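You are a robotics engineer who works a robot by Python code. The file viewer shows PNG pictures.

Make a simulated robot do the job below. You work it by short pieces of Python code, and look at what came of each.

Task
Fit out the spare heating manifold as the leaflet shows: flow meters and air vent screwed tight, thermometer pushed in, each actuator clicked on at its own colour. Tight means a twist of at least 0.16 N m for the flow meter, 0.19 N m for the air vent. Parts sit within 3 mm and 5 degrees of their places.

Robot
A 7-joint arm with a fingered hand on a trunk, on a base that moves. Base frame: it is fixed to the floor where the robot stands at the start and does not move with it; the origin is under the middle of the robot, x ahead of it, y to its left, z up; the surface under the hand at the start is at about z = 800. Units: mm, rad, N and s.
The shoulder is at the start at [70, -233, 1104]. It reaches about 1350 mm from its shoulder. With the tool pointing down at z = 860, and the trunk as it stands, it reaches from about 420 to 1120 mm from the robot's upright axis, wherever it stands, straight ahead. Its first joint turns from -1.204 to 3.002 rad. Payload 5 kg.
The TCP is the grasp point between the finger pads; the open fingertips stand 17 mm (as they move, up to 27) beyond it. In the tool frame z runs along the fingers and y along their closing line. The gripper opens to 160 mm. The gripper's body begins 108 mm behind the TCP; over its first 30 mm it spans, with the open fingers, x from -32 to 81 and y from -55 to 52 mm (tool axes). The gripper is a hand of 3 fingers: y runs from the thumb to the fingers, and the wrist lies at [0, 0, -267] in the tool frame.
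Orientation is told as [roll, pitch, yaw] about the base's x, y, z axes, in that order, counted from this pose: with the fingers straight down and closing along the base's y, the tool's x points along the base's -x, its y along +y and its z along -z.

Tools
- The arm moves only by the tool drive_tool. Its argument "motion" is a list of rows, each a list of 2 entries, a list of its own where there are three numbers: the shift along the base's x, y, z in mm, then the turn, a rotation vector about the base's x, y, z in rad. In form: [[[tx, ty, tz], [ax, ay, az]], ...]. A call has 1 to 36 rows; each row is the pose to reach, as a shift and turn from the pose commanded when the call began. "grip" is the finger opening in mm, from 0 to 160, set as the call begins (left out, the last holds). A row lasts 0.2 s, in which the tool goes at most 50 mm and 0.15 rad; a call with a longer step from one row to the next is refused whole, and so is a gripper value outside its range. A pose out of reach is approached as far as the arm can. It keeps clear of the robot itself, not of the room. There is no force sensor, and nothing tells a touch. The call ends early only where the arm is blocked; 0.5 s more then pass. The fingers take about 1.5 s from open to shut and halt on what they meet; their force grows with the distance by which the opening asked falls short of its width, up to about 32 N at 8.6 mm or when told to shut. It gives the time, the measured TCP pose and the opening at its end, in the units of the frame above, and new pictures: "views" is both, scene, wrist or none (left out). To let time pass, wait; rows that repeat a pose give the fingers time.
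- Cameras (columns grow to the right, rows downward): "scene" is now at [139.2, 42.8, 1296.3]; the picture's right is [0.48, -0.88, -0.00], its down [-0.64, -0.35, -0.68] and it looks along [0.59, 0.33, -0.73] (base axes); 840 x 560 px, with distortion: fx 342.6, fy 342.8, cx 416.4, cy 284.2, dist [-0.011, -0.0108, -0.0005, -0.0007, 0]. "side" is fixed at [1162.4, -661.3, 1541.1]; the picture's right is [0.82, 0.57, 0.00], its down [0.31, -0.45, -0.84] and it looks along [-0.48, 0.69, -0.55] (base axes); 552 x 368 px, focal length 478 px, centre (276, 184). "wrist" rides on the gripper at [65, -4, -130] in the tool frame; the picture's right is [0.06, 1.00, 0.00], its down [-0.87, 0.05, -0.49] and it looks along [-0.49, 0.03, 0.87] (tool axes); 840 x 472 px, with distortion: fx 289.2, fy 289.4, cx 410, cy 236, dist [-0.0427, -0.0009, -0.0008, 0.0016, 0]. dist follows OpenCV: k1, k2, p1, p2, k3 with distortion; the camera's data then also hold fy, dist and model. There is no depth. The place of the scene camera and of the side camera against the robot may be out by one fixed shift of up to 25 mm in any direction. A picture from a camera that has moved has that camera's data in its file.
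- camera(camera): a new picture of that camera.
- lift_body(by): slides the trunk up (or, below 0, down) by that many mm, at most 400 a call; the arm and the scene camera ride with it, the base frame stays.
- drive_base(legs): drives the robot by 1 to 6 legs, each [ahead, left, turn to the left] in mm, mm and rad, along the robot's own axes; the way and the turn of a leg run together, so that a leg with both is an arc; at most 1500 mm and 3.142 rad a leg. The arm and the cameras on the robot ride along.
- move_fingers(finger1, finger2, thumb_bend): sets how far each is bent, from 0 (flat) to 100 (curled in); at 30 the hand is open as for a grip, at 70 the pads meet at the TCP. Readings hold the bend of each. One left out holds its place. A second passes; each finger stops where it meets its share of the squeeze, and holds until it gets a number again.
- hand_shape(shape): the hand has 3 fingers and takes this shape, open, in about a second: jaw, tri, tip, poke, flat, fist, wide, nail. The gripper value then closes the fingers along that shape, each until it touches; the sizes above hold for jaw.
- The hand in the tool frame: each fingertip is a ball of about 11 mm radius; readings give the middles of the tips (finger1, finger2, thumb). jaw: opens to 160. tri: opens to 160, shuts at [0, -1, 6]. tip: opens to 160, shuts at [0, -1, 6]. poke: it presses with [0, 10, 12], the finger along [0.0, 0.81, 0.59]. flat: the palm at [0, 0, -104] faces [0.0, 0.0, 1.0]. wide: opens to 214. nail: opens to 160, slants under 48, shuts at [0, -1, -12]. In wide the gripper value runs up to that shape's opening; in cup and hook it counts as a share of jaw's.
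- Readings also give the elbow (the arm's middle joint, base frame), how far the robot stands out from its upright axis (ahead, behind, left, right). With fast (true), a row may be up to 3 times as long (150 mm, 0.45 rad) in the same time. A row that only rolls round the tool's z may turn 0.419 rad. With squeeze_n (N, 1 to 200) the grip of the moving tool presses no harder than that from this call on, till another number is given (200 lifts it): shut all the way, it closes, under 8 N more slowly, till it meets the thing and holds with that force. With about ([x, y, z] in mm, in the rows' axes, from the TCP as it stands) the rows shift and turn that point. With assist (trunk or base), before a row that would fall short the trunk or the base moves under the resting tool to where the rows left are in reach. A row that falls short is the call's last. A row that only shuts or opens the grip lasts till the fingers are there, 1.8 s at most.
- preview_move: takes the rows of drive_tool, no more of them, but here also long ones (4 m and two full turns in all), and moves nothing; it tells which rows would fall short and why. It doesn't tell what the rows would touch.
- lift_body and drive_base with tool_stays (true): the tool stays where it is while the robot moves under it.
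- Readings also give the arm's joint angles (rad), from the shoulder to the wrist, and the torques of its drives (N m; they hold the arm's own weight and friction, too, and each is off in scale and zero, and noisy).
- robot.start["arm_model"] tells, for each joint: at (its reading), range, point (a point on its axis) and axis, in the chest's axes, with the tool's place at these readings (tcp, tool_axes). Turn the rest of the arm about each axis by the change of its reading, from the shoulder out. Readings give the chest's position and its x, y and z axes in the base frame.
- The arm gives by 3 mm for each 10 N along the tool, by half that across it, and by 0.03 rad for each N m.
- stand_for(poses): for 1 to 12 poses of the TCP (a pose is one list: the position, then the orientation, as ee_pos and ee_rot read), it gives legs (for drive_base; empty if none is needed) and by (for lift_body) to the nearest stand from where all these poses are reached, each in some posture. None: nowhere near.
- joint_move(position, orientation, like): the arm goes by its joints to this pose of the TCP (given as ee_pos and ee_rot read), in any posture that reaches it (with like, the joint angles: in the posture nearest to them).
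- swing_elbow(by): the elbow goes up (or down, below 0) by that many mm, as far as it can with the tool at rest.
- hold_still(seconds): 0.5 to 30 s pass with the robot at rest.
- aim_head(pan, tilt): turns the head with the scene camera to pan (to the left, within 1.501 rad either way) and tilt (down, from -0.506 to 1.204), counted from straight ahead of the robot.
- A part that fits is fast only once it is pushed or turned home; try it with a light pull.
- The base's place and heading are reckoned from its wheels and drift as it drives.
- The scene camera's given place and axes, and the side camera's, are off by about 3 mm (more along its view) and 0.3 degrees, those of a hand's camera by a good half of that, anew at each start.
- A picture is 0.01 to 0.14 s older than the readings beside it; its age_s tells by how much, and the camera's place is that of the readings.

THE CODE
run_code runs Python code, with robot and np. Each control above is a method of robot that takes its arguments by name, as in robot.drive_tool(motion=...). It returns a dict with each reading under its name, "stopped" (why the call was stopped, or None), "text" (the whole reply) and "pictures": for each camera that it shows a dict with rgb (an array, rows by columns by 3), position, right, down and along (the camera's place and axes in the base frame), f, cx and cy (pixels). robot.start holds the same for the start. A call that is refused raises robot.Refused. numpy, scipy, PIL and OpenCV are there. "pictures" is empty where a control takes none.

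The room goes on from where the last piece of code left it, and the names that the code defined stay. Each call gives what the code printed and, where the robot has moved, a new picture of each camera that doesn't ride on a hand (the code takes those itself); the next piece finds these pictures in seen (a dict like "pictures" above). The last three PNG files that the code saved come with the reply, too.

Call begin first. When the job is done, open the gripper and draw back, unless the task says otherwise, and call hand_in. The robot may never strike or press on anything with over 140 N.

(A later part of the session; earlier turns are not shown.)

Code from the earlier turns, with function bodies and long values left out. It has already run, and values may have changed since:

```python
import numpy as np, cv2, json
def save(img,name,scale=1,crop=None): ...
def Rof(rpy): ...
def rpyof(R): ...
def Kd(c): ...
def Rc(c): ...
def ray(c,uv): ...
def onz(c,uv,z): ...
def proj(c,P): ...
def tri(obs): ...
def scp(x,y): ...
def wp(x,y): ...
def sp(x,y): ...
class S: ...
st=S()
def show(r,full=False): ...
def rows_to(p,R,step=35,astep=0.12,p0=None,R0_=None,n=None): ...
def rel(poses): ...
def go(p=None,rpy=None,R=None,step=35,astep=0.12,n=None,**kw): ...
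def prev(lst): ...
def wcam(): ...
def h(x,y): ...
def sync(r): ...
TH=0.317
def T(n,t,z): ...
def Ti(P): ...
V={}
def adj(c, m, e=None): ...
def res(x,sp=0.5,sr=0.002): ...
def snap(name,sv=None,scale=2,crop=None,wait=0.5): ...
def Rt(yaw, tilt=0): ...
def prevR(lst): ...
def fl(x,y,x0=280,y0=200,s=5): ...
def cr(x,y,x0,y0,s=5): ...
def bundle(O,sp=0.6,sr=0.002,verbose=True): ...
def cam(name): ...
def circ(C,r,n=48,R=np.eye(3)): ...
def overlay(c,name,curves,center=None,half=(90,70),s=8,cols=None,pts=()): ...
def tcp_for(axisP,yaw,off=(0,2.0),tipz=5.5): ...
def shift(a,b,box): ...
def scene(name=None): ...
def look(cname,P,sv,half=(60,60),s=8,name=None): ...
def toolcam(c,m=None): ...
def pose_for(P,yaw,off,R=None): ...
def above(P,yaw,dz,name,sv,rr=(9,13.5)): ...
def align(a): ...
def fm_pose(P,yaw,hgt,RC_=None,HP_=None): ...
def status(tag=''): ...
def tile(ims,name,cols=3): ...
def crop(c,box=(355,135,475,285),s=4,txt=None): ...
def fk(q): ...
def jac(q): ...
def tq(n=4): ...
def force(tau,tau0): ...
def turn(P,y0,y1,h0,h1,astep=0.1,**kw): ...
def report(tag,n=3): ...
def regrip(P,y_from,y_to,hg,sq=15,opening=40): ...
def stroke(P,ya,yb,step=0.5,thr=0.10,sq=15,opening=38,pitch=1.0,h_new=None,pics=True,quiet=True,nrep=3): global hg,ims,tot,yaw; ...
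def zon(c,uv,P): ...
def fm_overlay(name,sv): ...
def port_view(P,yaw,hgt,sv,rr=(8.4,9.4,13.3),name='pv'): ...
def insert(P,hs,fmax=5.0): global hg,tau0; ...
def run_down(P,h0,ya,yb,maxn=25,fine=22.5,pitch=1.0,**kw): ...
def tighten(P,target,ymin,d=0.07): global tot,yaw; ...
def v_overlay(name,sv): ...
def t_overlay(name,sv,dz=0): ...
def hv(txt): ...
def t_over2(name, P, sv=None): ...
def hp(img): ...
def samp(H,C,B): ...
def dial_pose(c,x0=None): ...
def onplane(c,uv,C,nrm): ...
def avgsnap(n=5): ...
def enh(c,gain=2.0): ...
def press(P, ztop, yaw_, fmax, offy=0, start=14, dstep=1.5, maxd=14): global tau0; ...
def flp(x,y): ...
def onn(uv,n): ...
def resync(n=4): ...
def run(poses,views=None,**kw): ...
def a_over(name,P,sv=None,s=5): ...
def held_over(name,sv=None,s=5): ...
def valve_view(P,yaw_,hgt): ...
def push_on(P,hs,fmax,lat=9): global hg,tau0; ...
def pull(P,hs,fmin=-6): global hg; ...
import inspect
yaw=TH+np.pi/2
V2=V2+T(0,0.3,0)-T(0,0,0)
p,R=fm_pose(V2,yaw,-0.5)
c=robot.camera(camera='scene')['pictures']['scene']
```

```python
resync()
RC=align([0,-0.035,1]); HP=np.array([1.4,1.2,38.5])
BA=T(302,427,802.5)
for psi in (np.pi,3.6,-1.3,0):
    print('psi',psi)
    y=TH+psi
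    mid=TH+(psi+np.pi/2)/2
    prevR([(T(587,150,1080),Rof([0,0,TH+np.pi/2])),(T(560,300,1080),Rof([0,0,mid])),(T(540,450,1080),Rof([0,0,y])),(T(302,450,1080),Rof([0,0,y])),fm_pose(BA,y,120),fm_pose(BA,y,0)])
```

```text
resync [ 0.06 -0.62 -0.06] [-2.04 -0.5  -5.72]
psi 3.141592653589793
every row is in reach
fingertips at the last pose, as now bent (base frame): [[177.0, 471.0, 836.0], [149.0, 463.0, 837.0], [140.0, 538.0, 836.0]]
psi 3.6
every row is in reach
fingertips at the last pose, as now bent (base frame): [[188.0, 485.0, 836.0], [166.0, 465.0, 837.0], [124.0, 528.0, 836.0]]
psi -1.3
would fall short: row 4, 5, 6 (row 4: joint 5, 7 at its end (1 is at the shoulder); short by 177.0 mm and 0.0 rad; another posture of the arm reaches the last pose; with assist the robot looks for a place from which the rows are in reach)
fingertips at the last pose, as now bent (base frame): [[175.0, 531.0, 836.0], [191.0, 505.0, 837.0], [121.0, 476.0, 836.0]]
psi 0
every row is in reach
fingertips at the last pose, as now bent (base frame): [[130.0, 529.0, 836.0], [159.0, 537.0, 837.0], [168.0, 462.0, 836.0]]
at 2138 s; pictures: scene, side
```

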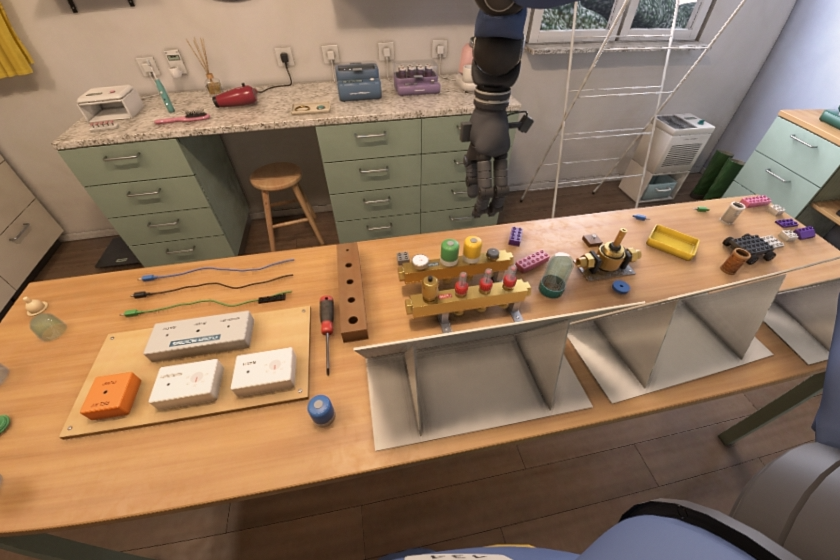

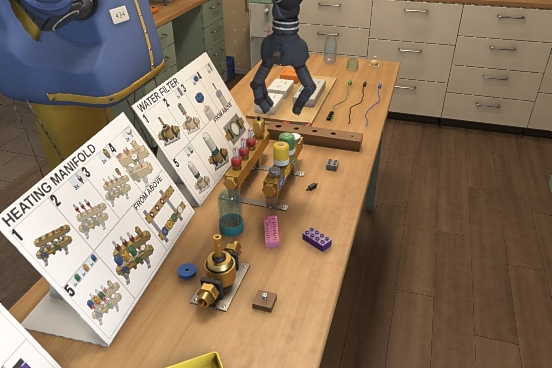

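```python
ps=TH+np.pi
go(T(587,150,1080),R=Rof([0,0,TH+np.pi/2]),grip=62)
go(T(560,300,1080),R=Rof([0,0,TH+0.75*np.pi]))
go(T(540,450,1080),R=Rof([0,0,ps])); status(); print(Ti(np.array(st.last['elbow'])),st.last['joint angles'])
go(T(400,450,1090),R=Rof([0,0,ps]),step=25); status(); print(Ti(np.array(st.last['elbow'])),st.last['joint angles'])
snap('b0')
go(T(302,445,1090),R=Rof([0,0,ps]),step=25); status(); print(Ti(np.array(st.last['elbow'])),st.last['joint angles'])
snap('b1')
tile([V['b0']['rgb'],V['b1']['rgb']],'a.png',2)
```

```text
err [ 0.08 -1.61  2.  ] rot err [ 1. -2. -1.] z 1082.0 gap 62.1 tq [39.49, -1.1, 15.98, -12.48, 0.28, -0.38, 0.52]
[ 388.5    58.51 1586.6 ] [2.239, 0.131, -2.021, 1.827, -1.059, 0.548, -1.45]
 err [-0.43  0.6   2.1 ] rot err [ 1. -3. -1.] z 1092.1 gap 62.1 tq [34.56, -0.61, 14.9, -11.88, 0.3, -0.32, 0.55]
[ 371.34   41.2  1609.2 ] [2.276, 0.166, -1.868, 2.108, -1.059, 0.503, -1.171]
 err [0.42 0.11 2.4 ] rot err [ 1. -3. -1.] z 1092.4 gap 62.1 tq [29.9, -1.09, 13.81, -11.37, 0.26, -0.35, 0.45]
[ 362.27   48.18 1617.5 ] [2.29, 0.161, -1.758, 2.285, -1.037, 0.482, -0.949]
at 2147 s; pictures: scene, side, a.png
```

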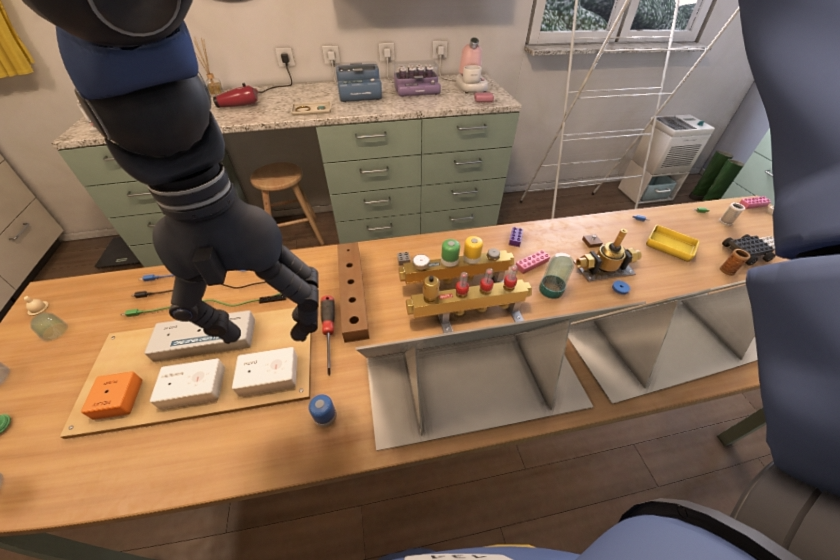

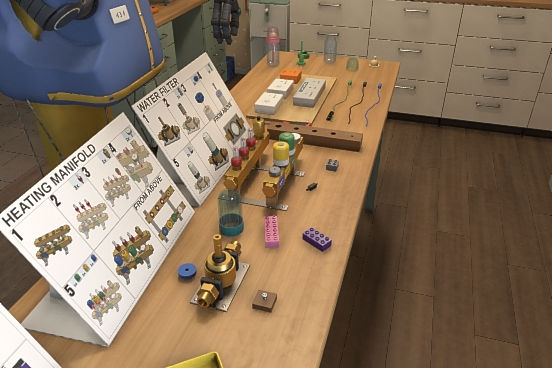

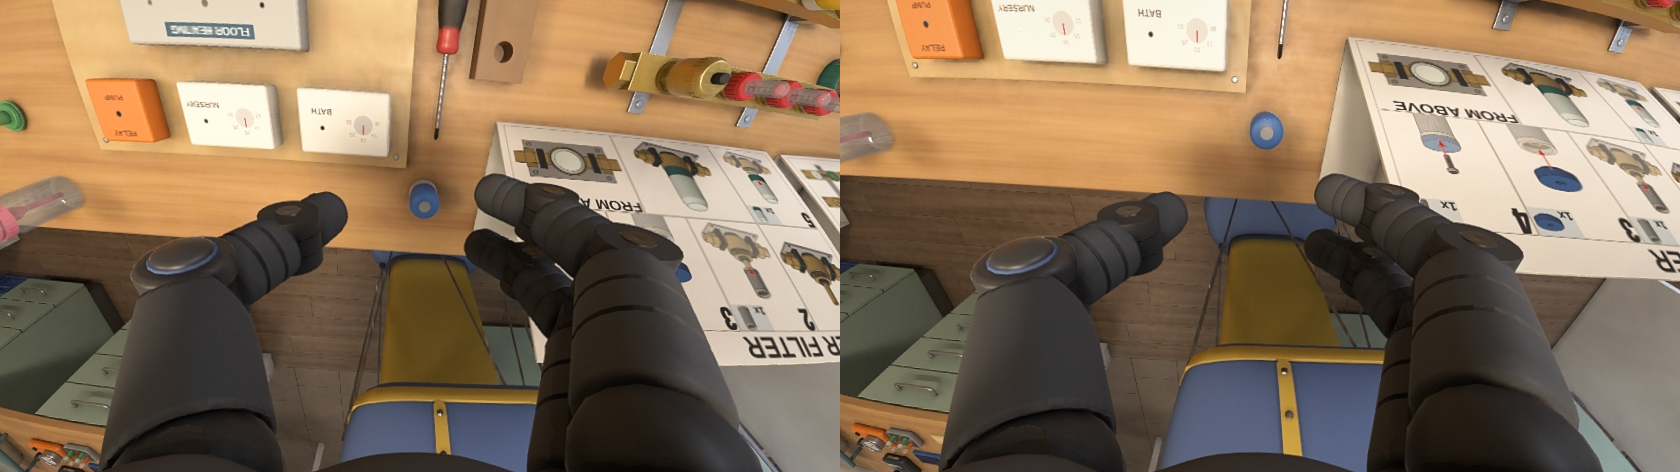

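```python
c0,c1=cam('b0'),cam('b1')
P,e=tri([(c0,(424.5,205)),(c1,(1266.5-840,132))]); print('blue top',Ti(P),e)
print(Ti(onz(c0,(424.5,205),856)),Ti(onz(c1,(426.5,132),856)))
P,e=tri([(c0,(497,122)),(c1,(1346-840,37))]); print('leaflet foot corner',Ti(P),e)
print('top corner',Ti(onz(c0,(536,364),1070)))
save(V['b1']['rgb'],'a.png',2)
```

```text
blue top [304.46 424.89 850.43] [0.05, 0.05]
[306.85 425.28 856.  ] [305.38 425.3  856.  ]
leaflet foot corner [413.94 336.58 810.45] [1.21, 1.21]
top corner [ 265.29  339.23 1070.  ]
at 2147 s; pictures: a.png
```

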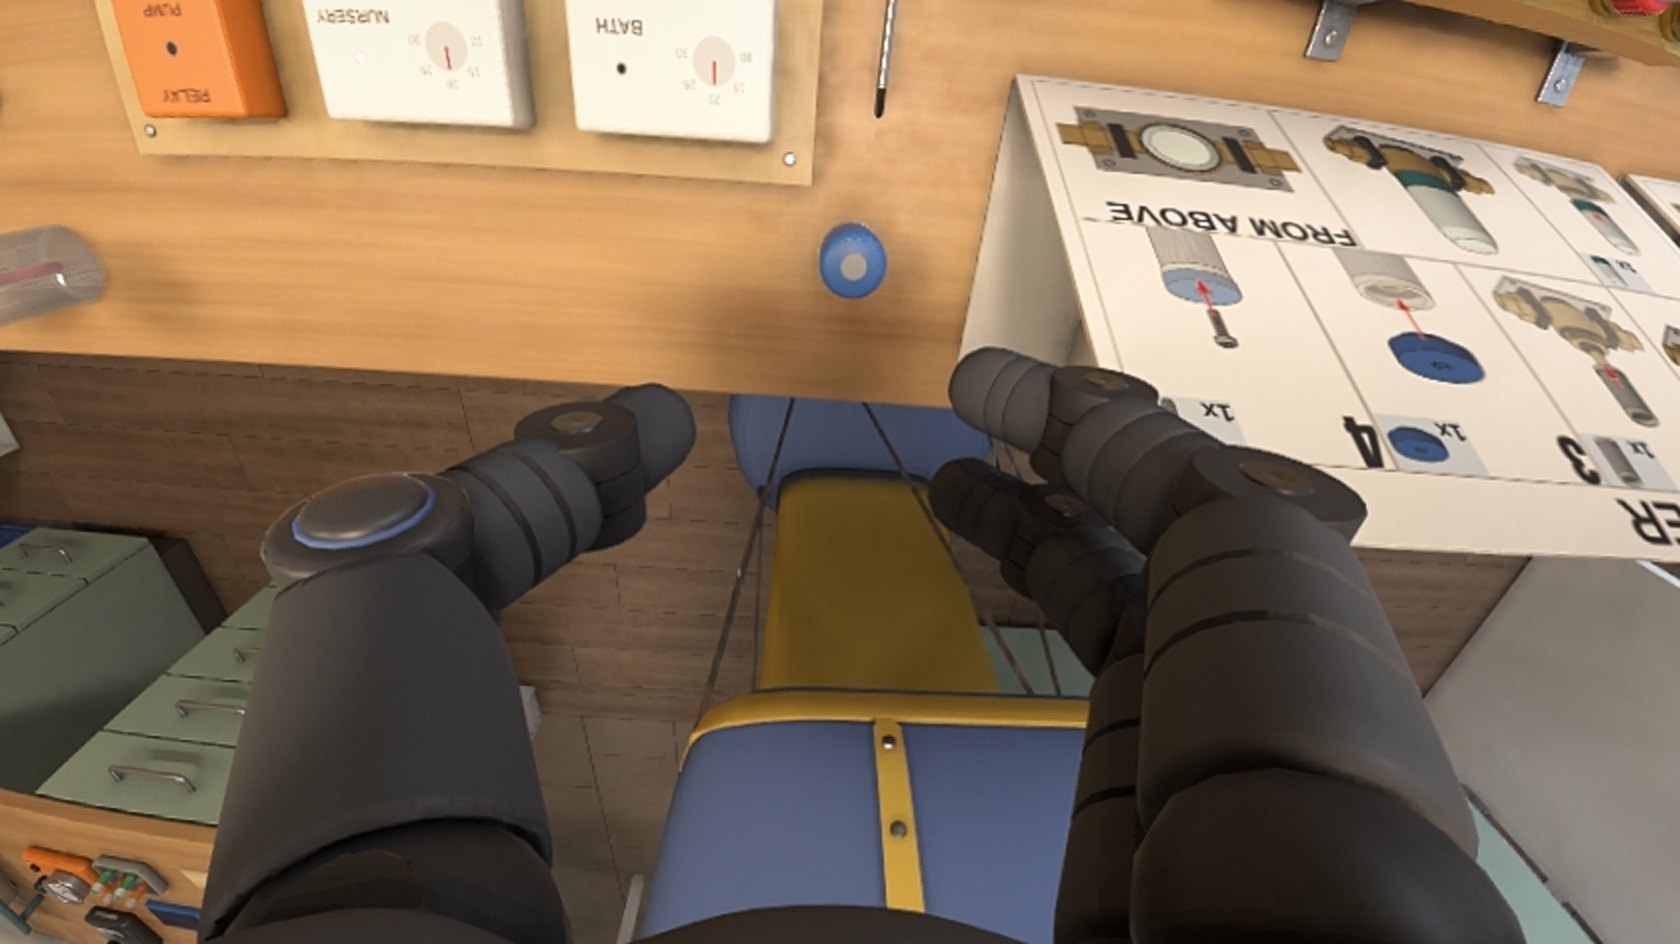

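```python
BA=T(305.5,425.2,802.5)
off=T(0,20,0)-T(0,0,0)
p,R=fm_pose(BA+off,ps,150); go(p,R=R,step=20,grip=58); status(); print(Ti(np.array(st.last['elbow'])))
p,R=fm_pose(BA+off,ps,70); go(p,R=R,step=20); status(); print(Ti(np.array(st.last['elbow'])))
resync()
p,R=fm_pose(BA+off,ps,45); go(p,R=R,step=10); snap('g'); status()
a_over('g',BA,'a.png')
save(V['g']['rgb'],'b.png',2)
```

```text
err [0.64 0.6  1.77] rot err [-5.  3.  1.] z 992.7 gap 57.3 tq [33.84, 0.16, 15.11, -8.56, 0.12, -0.19, 0.58]
[ 407.3   100.44 1563.3 ]
 err [-1.29  0.18  1.97] rot err [-2.  0. -0.] z 912.9 gap 57.3 tq [35.64, -0.35, 15.01, -6.16, -0.06, -0.29, 0.59]
[ 437.94  129.02 1507.  ]
resync [0.13 0.66 2.12] [-0.48 -0.47 -0.41]
 err [-1.44 -0.3  -0.43] rot err [-2. -2. -0.] z 885.5 gap 57.3 tq [35.73, -0.95, 15.05, -5.27, -0.09, -0.17, 0.53]
a.png origin 354 98 scale 5
at 2155 s; pictures: scene, side, a.png, b.png
```

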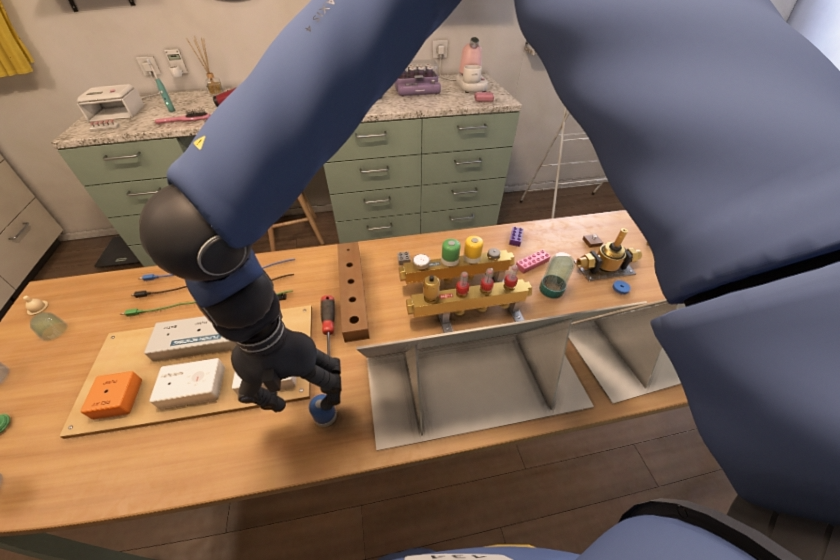

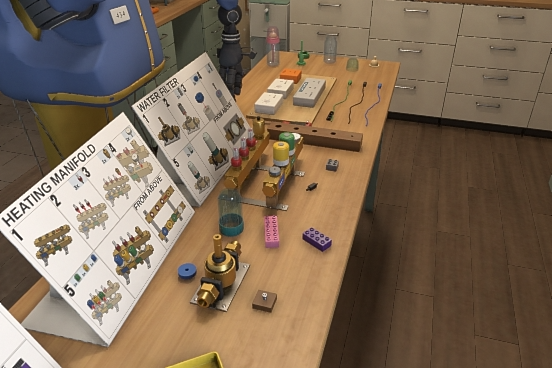

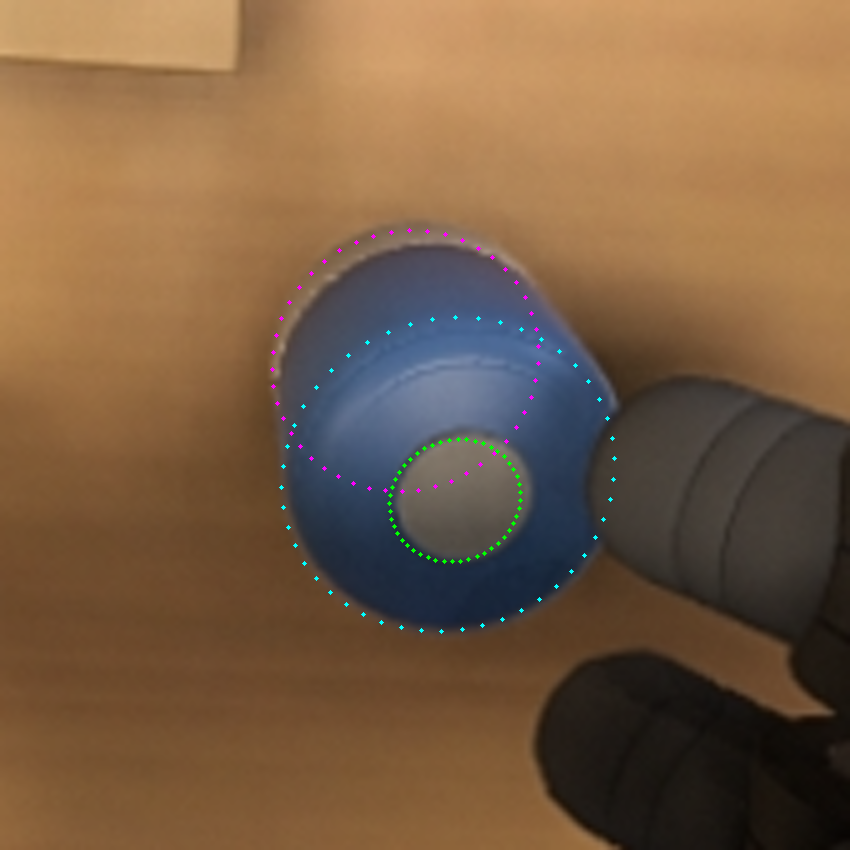

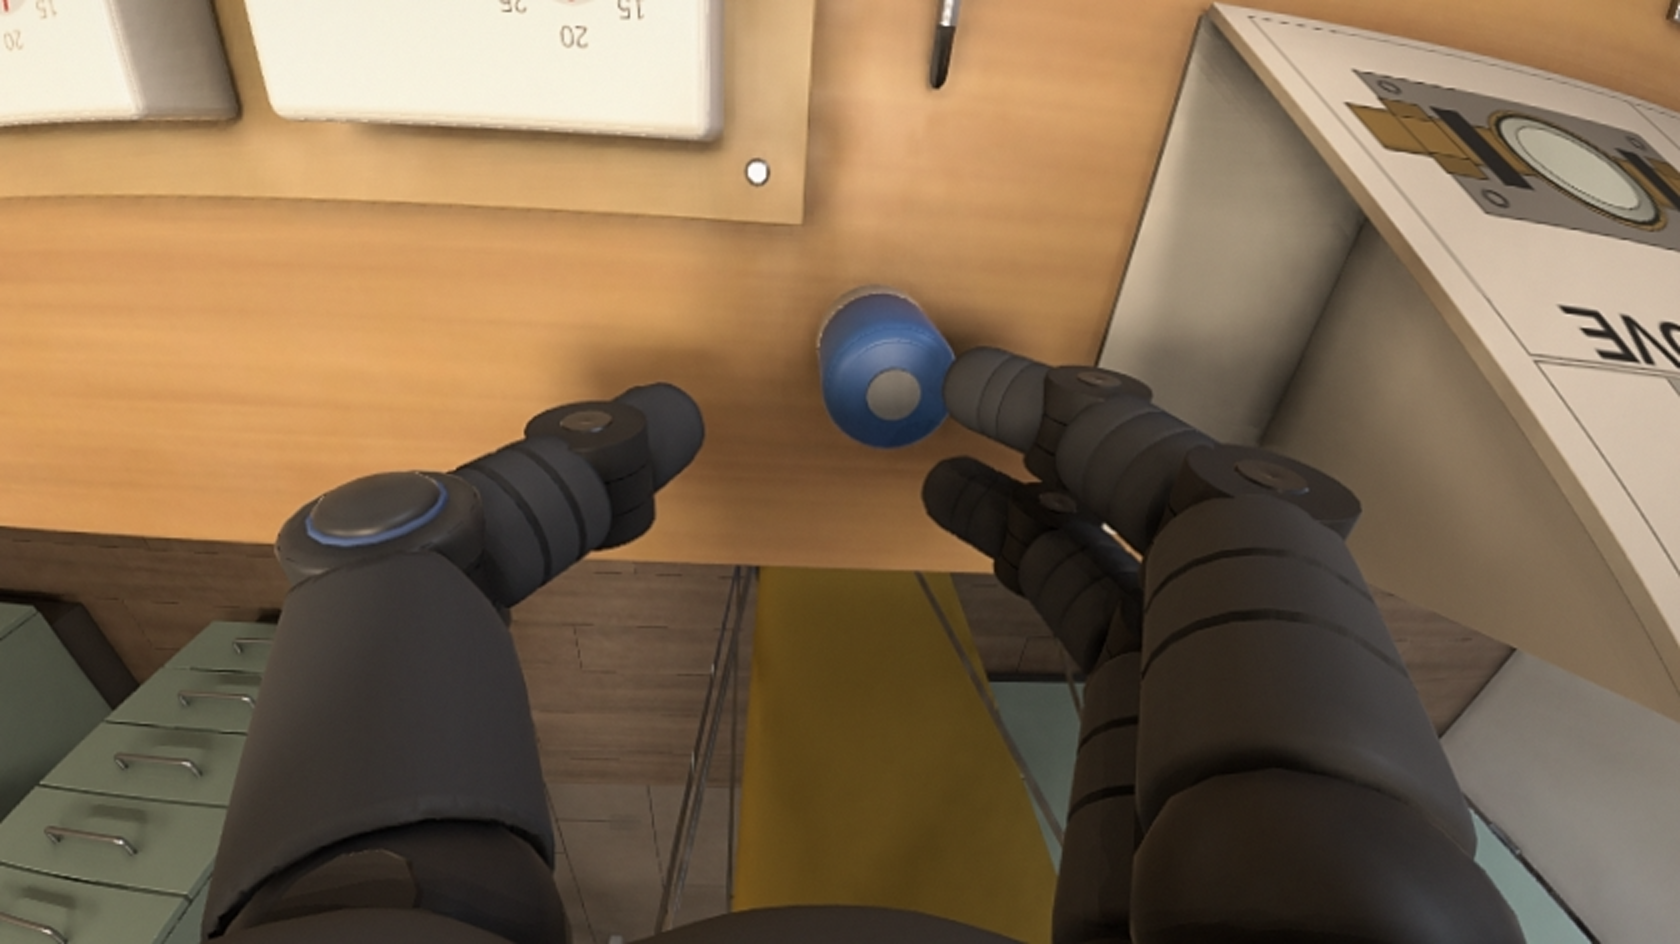

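```python
BA=BA+Rof([0,0,ps])@np.array([0,-0.0,0])+(T(0,-0.8,0)-T(0,0,0))
ims=[]
for hh,g in ((45,56),(20,54),(0,54)):
    p,R=fm_pose(BA,ps,hh); go(p,R=R,step=7,grip=g); snap('g'); status()
    ims.append(a_over('g',BA))
tile([ims[0],ims[2]],'a.png',2)
save(V['g']['rgb'],'b.png',2)
```

```text
err [-0.55 -0.84  0.37] rot err [-2. -1.  1.] z 886.3 gap 55.7 tq [35.47, -2.14, 14.44, -5.26, 0.11, -0.2, 0.64]
 err [-0.02  0.46  0.47] rot err [-2. -1.  1.] z 861.4 gap 53.8 tq [35.81, -2.88, 14.52, -3.98, 0.11, -0.22, 0.6]
 err [-0.43 -0.14 -0.43] rot err [-2. -1.  1.] z 840.5 gap 53.8 tq [36.66, -2.47, 14.91, -3.39, 0.04, -0.17, 0.5]
at 2160 s; pictures: scene, side, a.png, b.png
```

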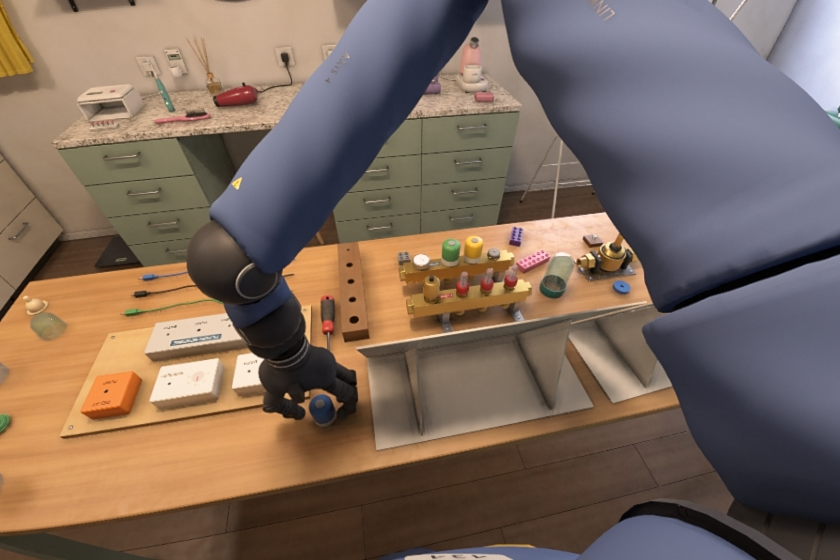

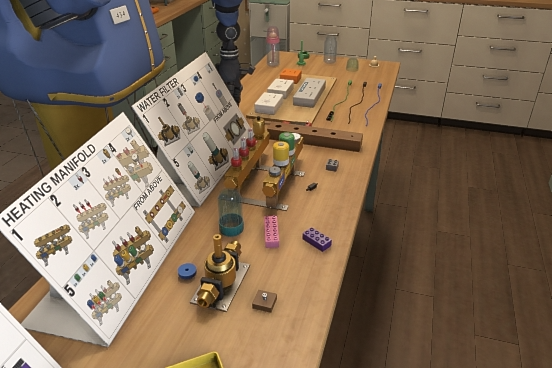

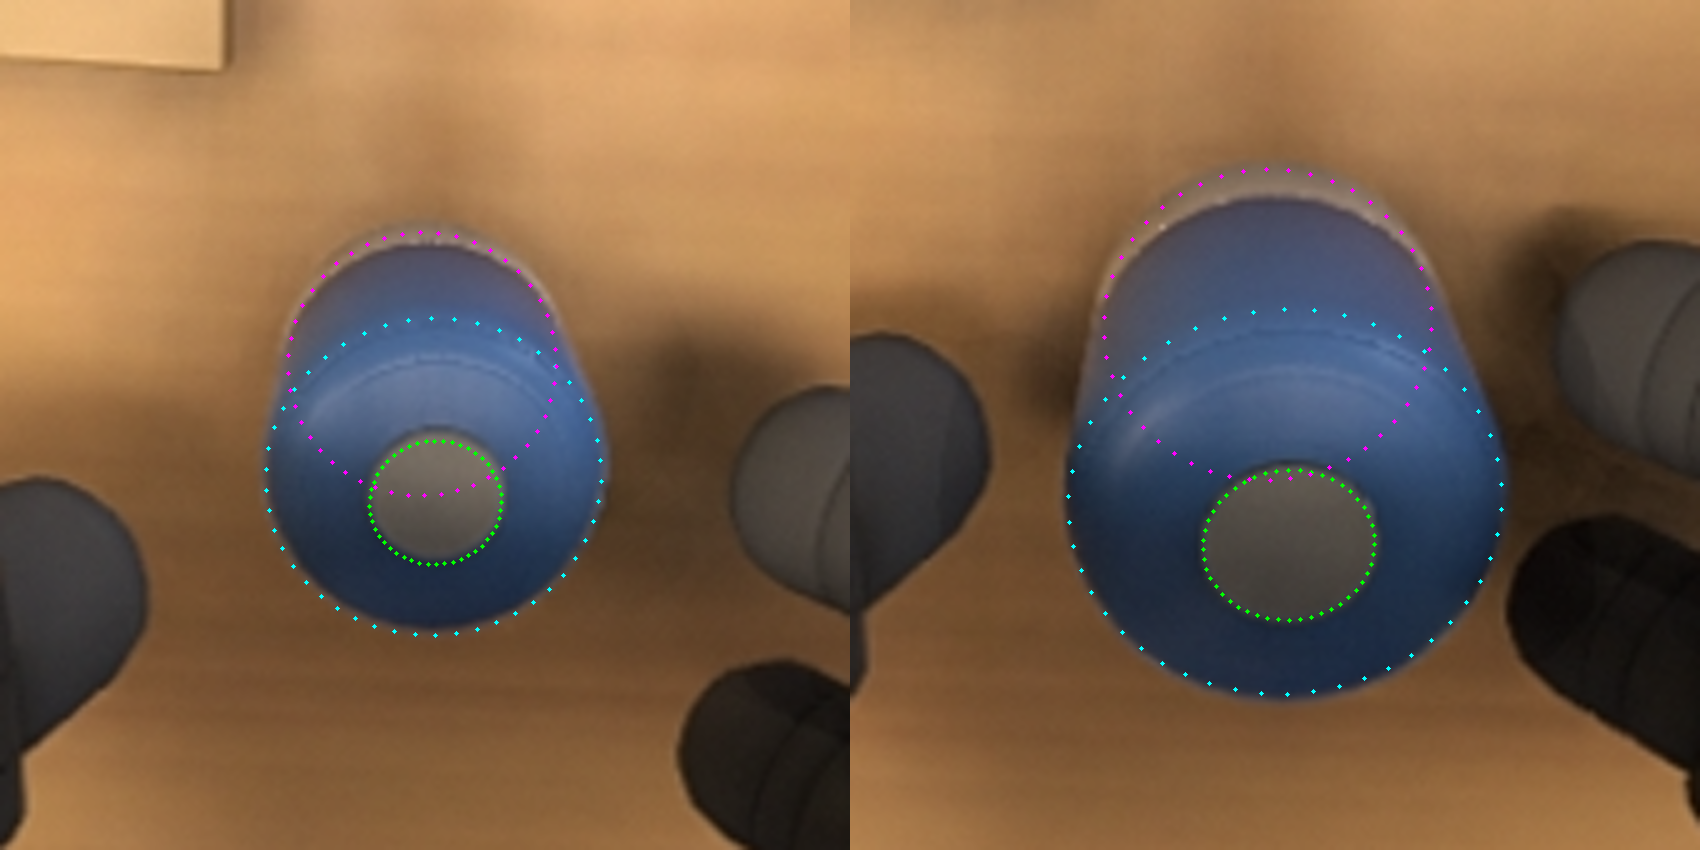

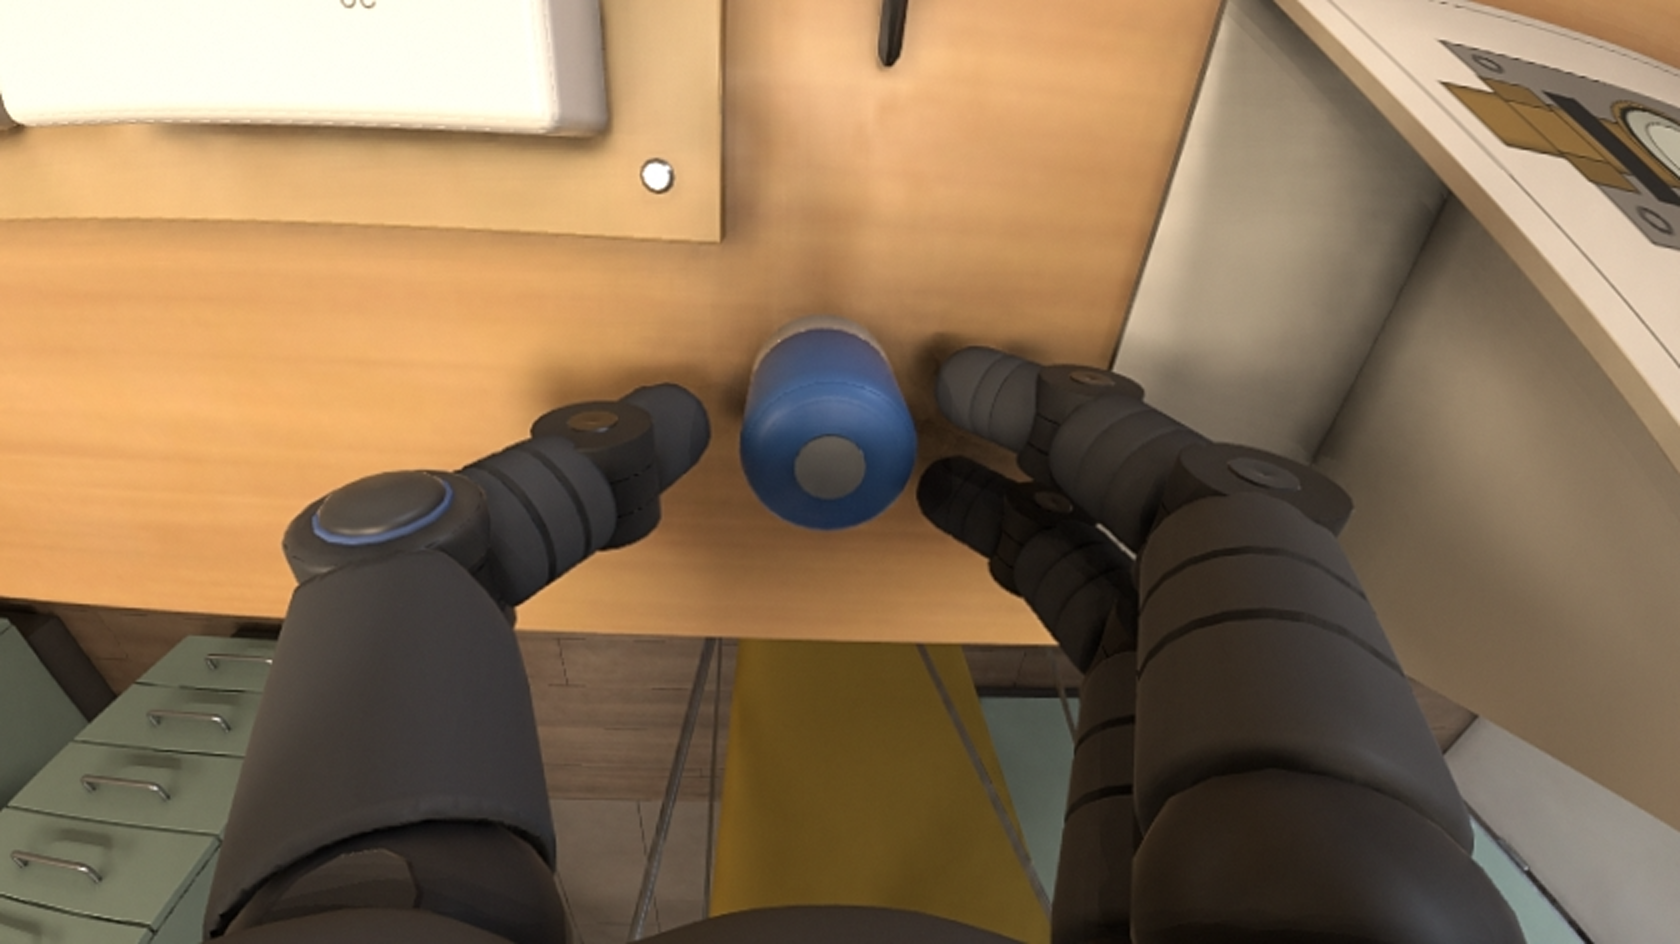

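```python
go(grip=0,squeeze_n=6); robot.hold_still(seconds=1); snap('g'); status(); i0=held_over('g')
go(grip=0,squeeze_n=18); robot.hold_still(seconds=0.6); snap('g'); status()
p,R=fm_pose(BA,ps,10); go(p,R=R,step=3); snap('g'); status()
p,R=fm_pose(BA+off,ps,50); go(p,R=R,step=10); snap('g'); status(); i1=held_over('g')
print(V['g']['tips'])
tile([i0,i1],'a.png',2)
```

```text
err [-0.52 -0.11 -0.53] rot err [-2. -1.  1.] z 840.4 gap 33.4 tq [36.59, -1.13, 15.39, -4.6, 0.03, -0.18, 0.53]
 err [-0.52 -0.11 -0.63] rot err [-2. -1.  1.] z 840.3 gap 33.2 tq [36.5, -2.75, 15.8, -2.86, -0.06, -0.28, 0.42]
 err [-0.84 -0.43  0.27] rot err [-2. -1.  1.] z 851.2 gap 33.2 tq [36.63, -2.03, 15.28, -3.73, 0.1, -0.18, 0.46]
 err [-0.8  -0.44 -0.43] rot err [-2. -1.  1.] z 890.5 gap 33.2 tq [35.98, -0.33, 15.1, -5.82, 0.02, -0.16, 0.45]
[[16.2, 27.8, 6.0], [-15.1, 25.9, 5.8], [0.0, -27.1, 4.1]]
at 2168 s; pictures: scene, side, a.png
```

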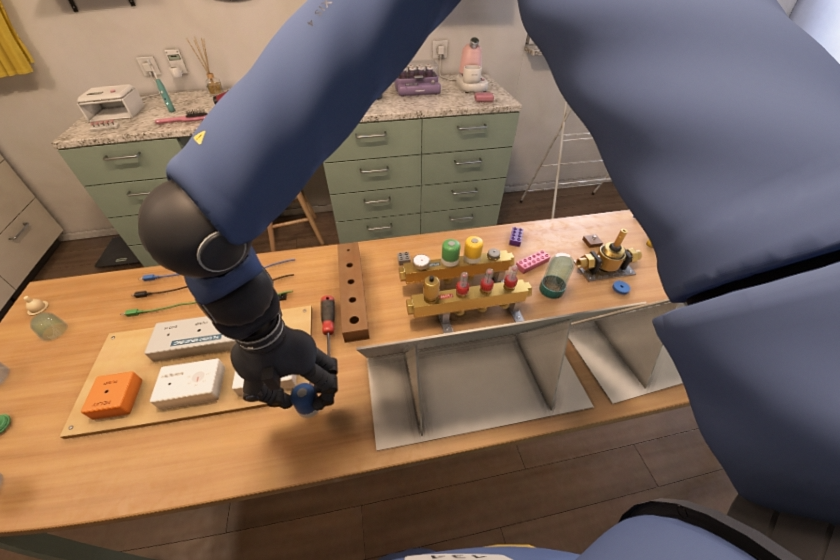

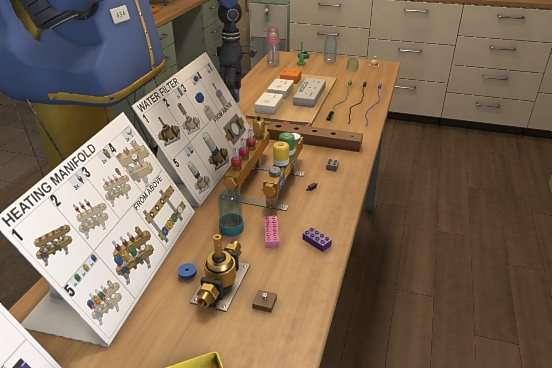

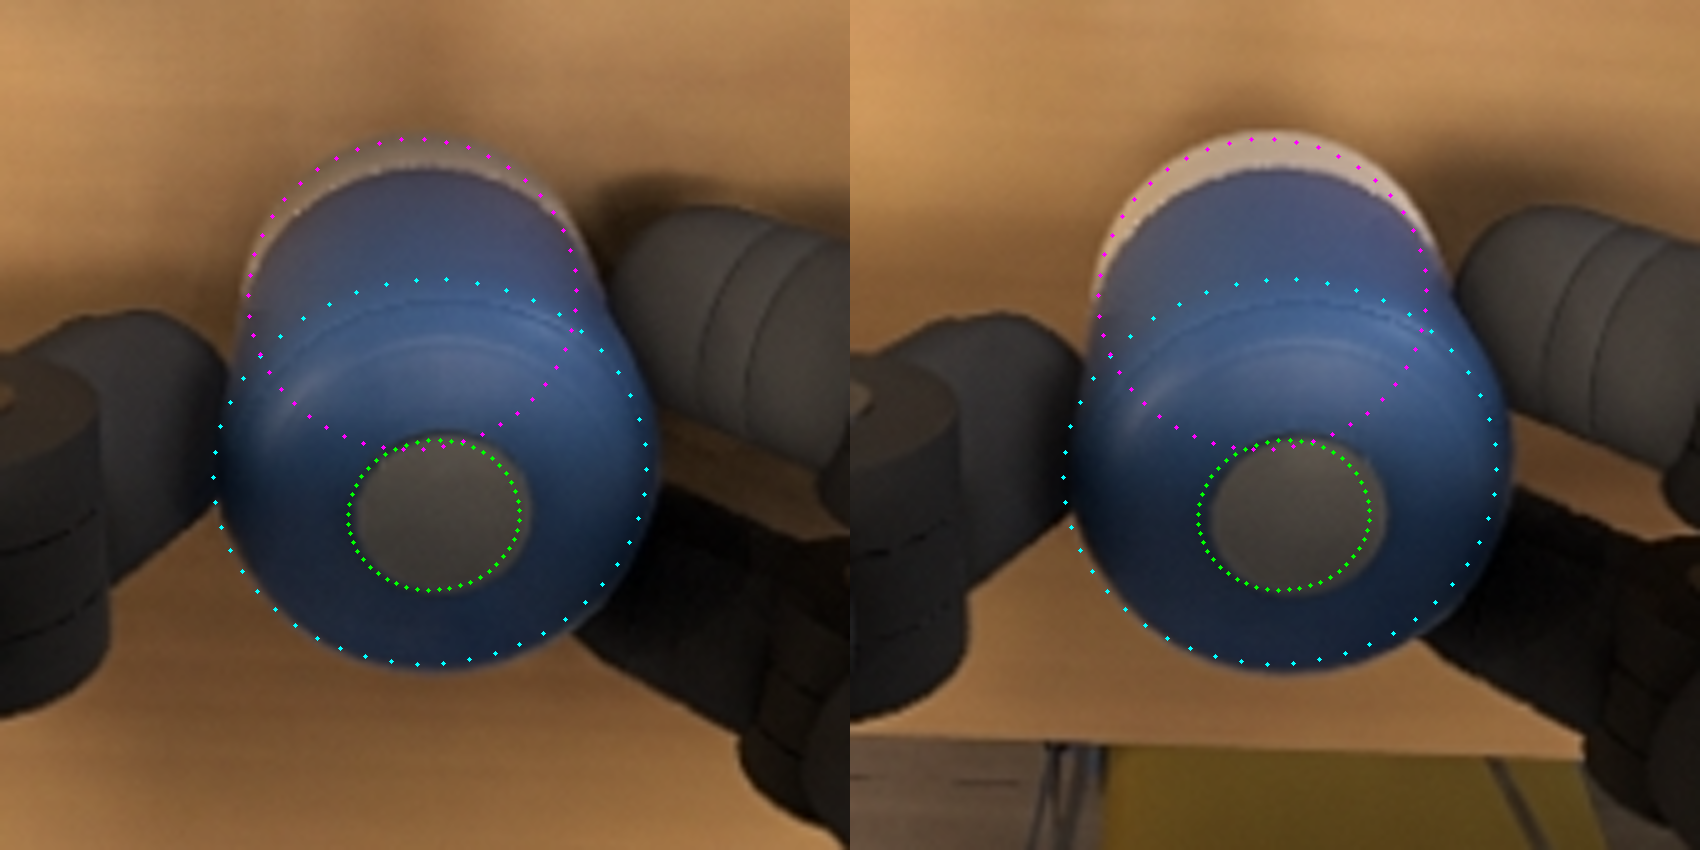

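```python
RC=align([0.004,-0.043,1]); HP=np.array([1.45,2.05,38.0])
im0=held_over('g')
p,R=fm_pose(T(310,452,802.5),ps,230); go(p,R=R,step=22); status()
p,R=fm_pose(T(540,452,802.5),ps,230); go(p,R=R,step=28); status()
p,R=fm_pose(T(575,300,802.5),TH+0.75*np.pi,230); go(p,R=R,step=28); status()
yaw=TH+np.pi/2
p,R=fm_pose(T(587,120,802.5),yaw,230); go(p,R=R,step=28); status()
V1=T(586.8-0.6,1.1-0.4,888.5)
p,R=fm_pose(V1,yaw,130); go(p,R=R,step=25); status()
resync()
im1=valve_view(V1,yaw,110)
im0=held_over('vv')
tile([im0,im1],'a.png',2)
save(V['vv']['rgb'],'b.png',2)
```

```text
err [ 0.94 -0.73 -0.68] rot err [ 4. -2.  1.] z 1069.7 gap 32.8 tq [31.13, 0.38, 15.59, -11.09, 0.08, -0.15, 0.58]
 err [ 0.2   0.67 -0.78] rot err [-1.  2.  1.] z 1069.6 gap 32.8 tq [41.39, 0.11, 15.82, -12.6, 0.23, -0.12, 0.47]
 err [-2.04 -1.29 -0.38] rot err [-5. -3.  5.] z 1070.0 gap 32.6 tq [42.61, -8.55, 16.96, -11.47, 0.06, -0.14, 0.57]
 err [ 0.51 -1.2  -2.18] rot err [-4.  1. -1.] z 1068.2 gap 32.9 tq [39.33, -16.01, 18.09, -10.75, 0.21, -0.28, 0.41]
 err [-0.49 -1.92 -2.58] rot err [1. 1. 4.] z 1053.8 gap 33.1 tq [37.51, -23.88, 19.15, -9.98, 0.12, -0.16, 0.49]
resync [-0.07 -0.64 -0.73] [-0.59  0.6   3.55]
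 err [ 0.04  0.33 -0.88] rot err [-1.  3.  2.] z 1035.5 gap 33.1 tq [37.58, -22.28, 18.87, -9.14, 0.14, -0.25, 0.57]
at 2183 s; pictures: scene, side, a.png, b.png
```

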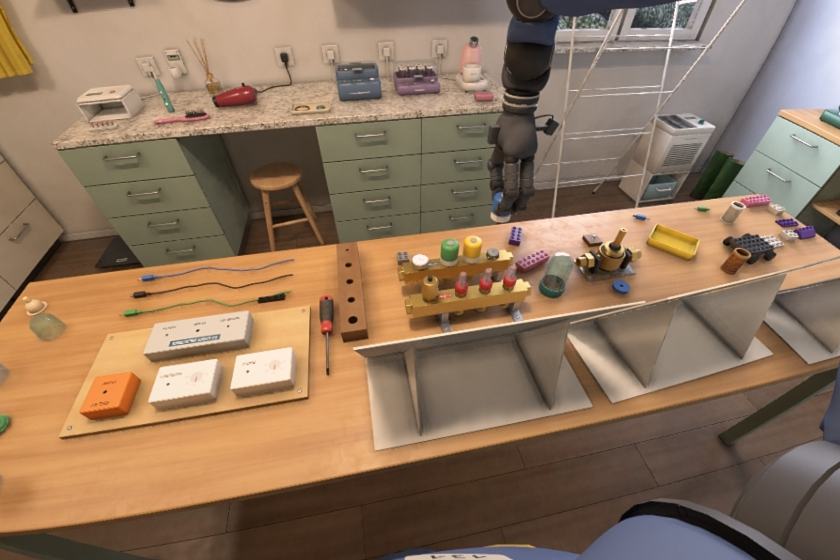

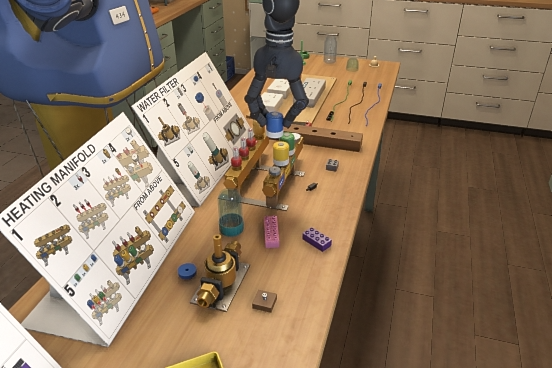

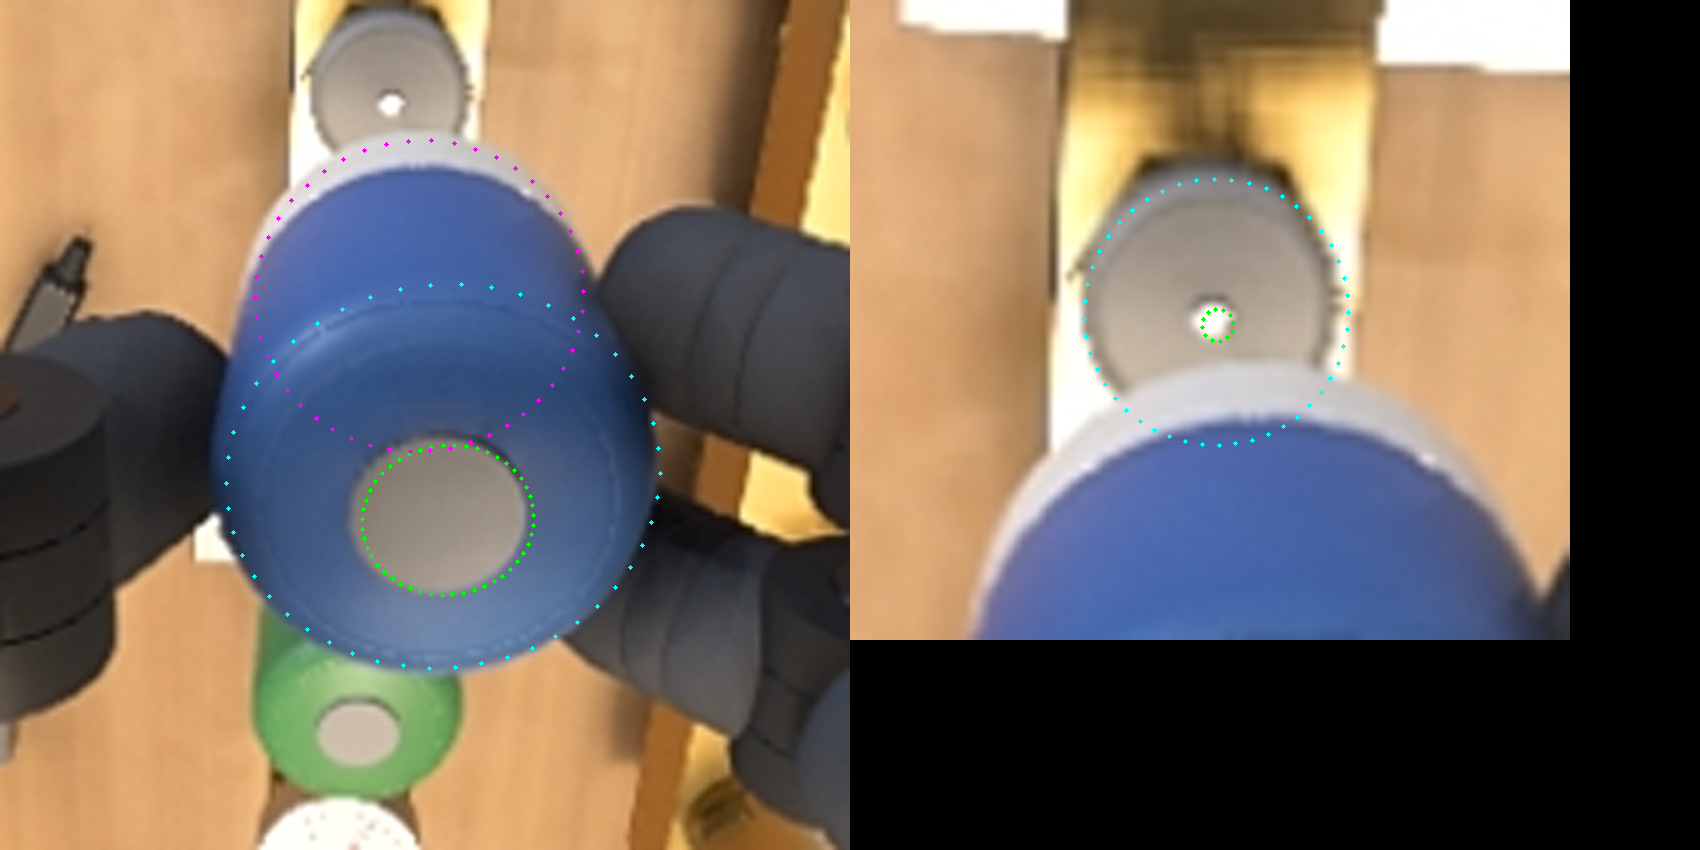

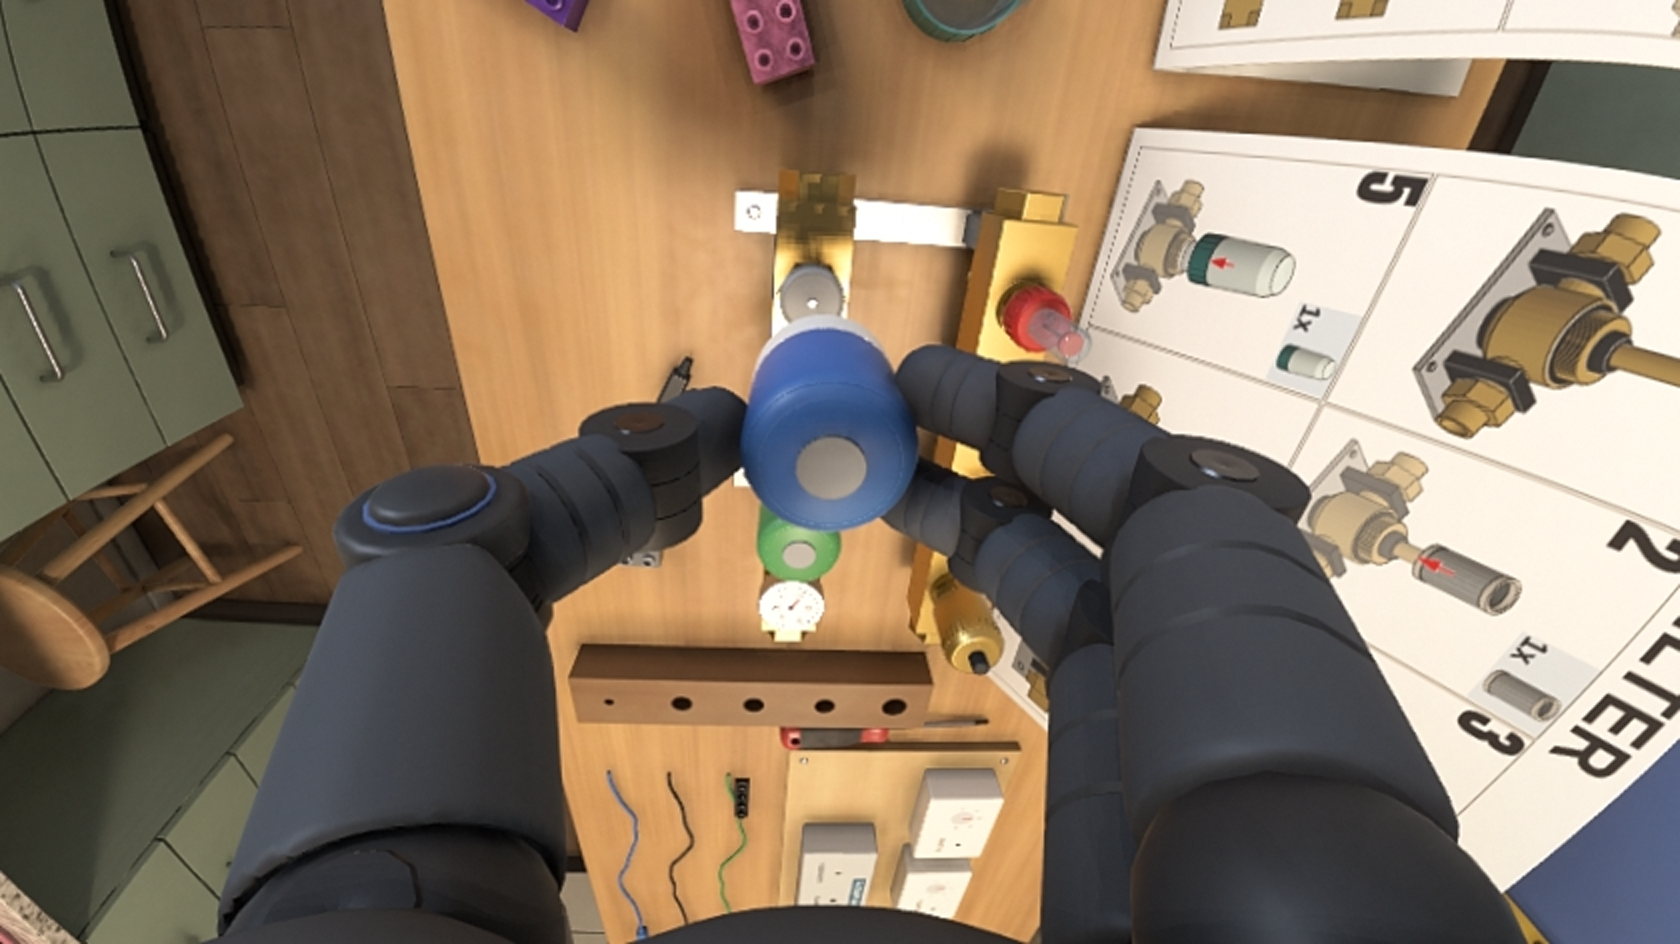

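```python
HP=np.array([1.55,1.3,38.0]); RC=align([0.004,-0.041,1])
V1=V1+T(0.6,-0.4,0)-T(0,0,0)
p,R=fm_pose(V1,yaw,50); go(p,R=R,step=15)
ims=push_on(V1,(30,18,12,9,7,5,3,1.5,0,-1.5),12)
tile(ims[-8:],'a.png',4)
```

```text
h 30 z err -0.2 foot h 29.8 F [-0. -0. -0. -0.] gap 33.1 top px [-0.   -0.01]
h 18 z err -0.0 foot h 18.0 F [-0.14  0.04 -0.16  0.03] gap 32.8 top px [-0.   -0.01]
h 12 z err 0.8 foot h 12.8 F [ 0.28 -0.09 -0.17 -0.07] gap 32.8 top px [ 0.03 -0.01]
h 9 z err 0.3 foot h 9.3 F [ 0.03  0.08 -0.37 -0.06] gap 32.8 top px [ 0.03 -0.01]
h 7 z err -0.4 foot h 6.6 F [ 0.31 -0.04  0.03 -0.05] gap 32.2 top px [ 0.67 -0.67]
h 5 z err 0.9 foot h 5.9 F [ 0.14 -0.01 -0.19 -0.  ] gap 32.2 top px [ 0.69 -0.69]
h 3 z err 2.0 foot h 5.0 F [ 0.2  -0.13  0.22 -0.01] gap 32.2 top px [ 0.68 -0.7 ]
h 1.5 z err 0.4 foot h 1.9 F [ 0.26 -0.14  0.34 -0.09] gap 32.2 top px [ 0.53 -0.55]
h 0 z err -0.1 foot h -0.1 F [-0.68 -0.23  0.1   0.02] gap 32.2 top px [ 0.63 -0.45]
h -1.5 z err -0.4 foot h -1.9 F [-0.47 -0.44  2.17 -0.03] gap 32.2 top px [ 0.67 -0.16]
at 2217 s; pictures: scene, side, a.png
```

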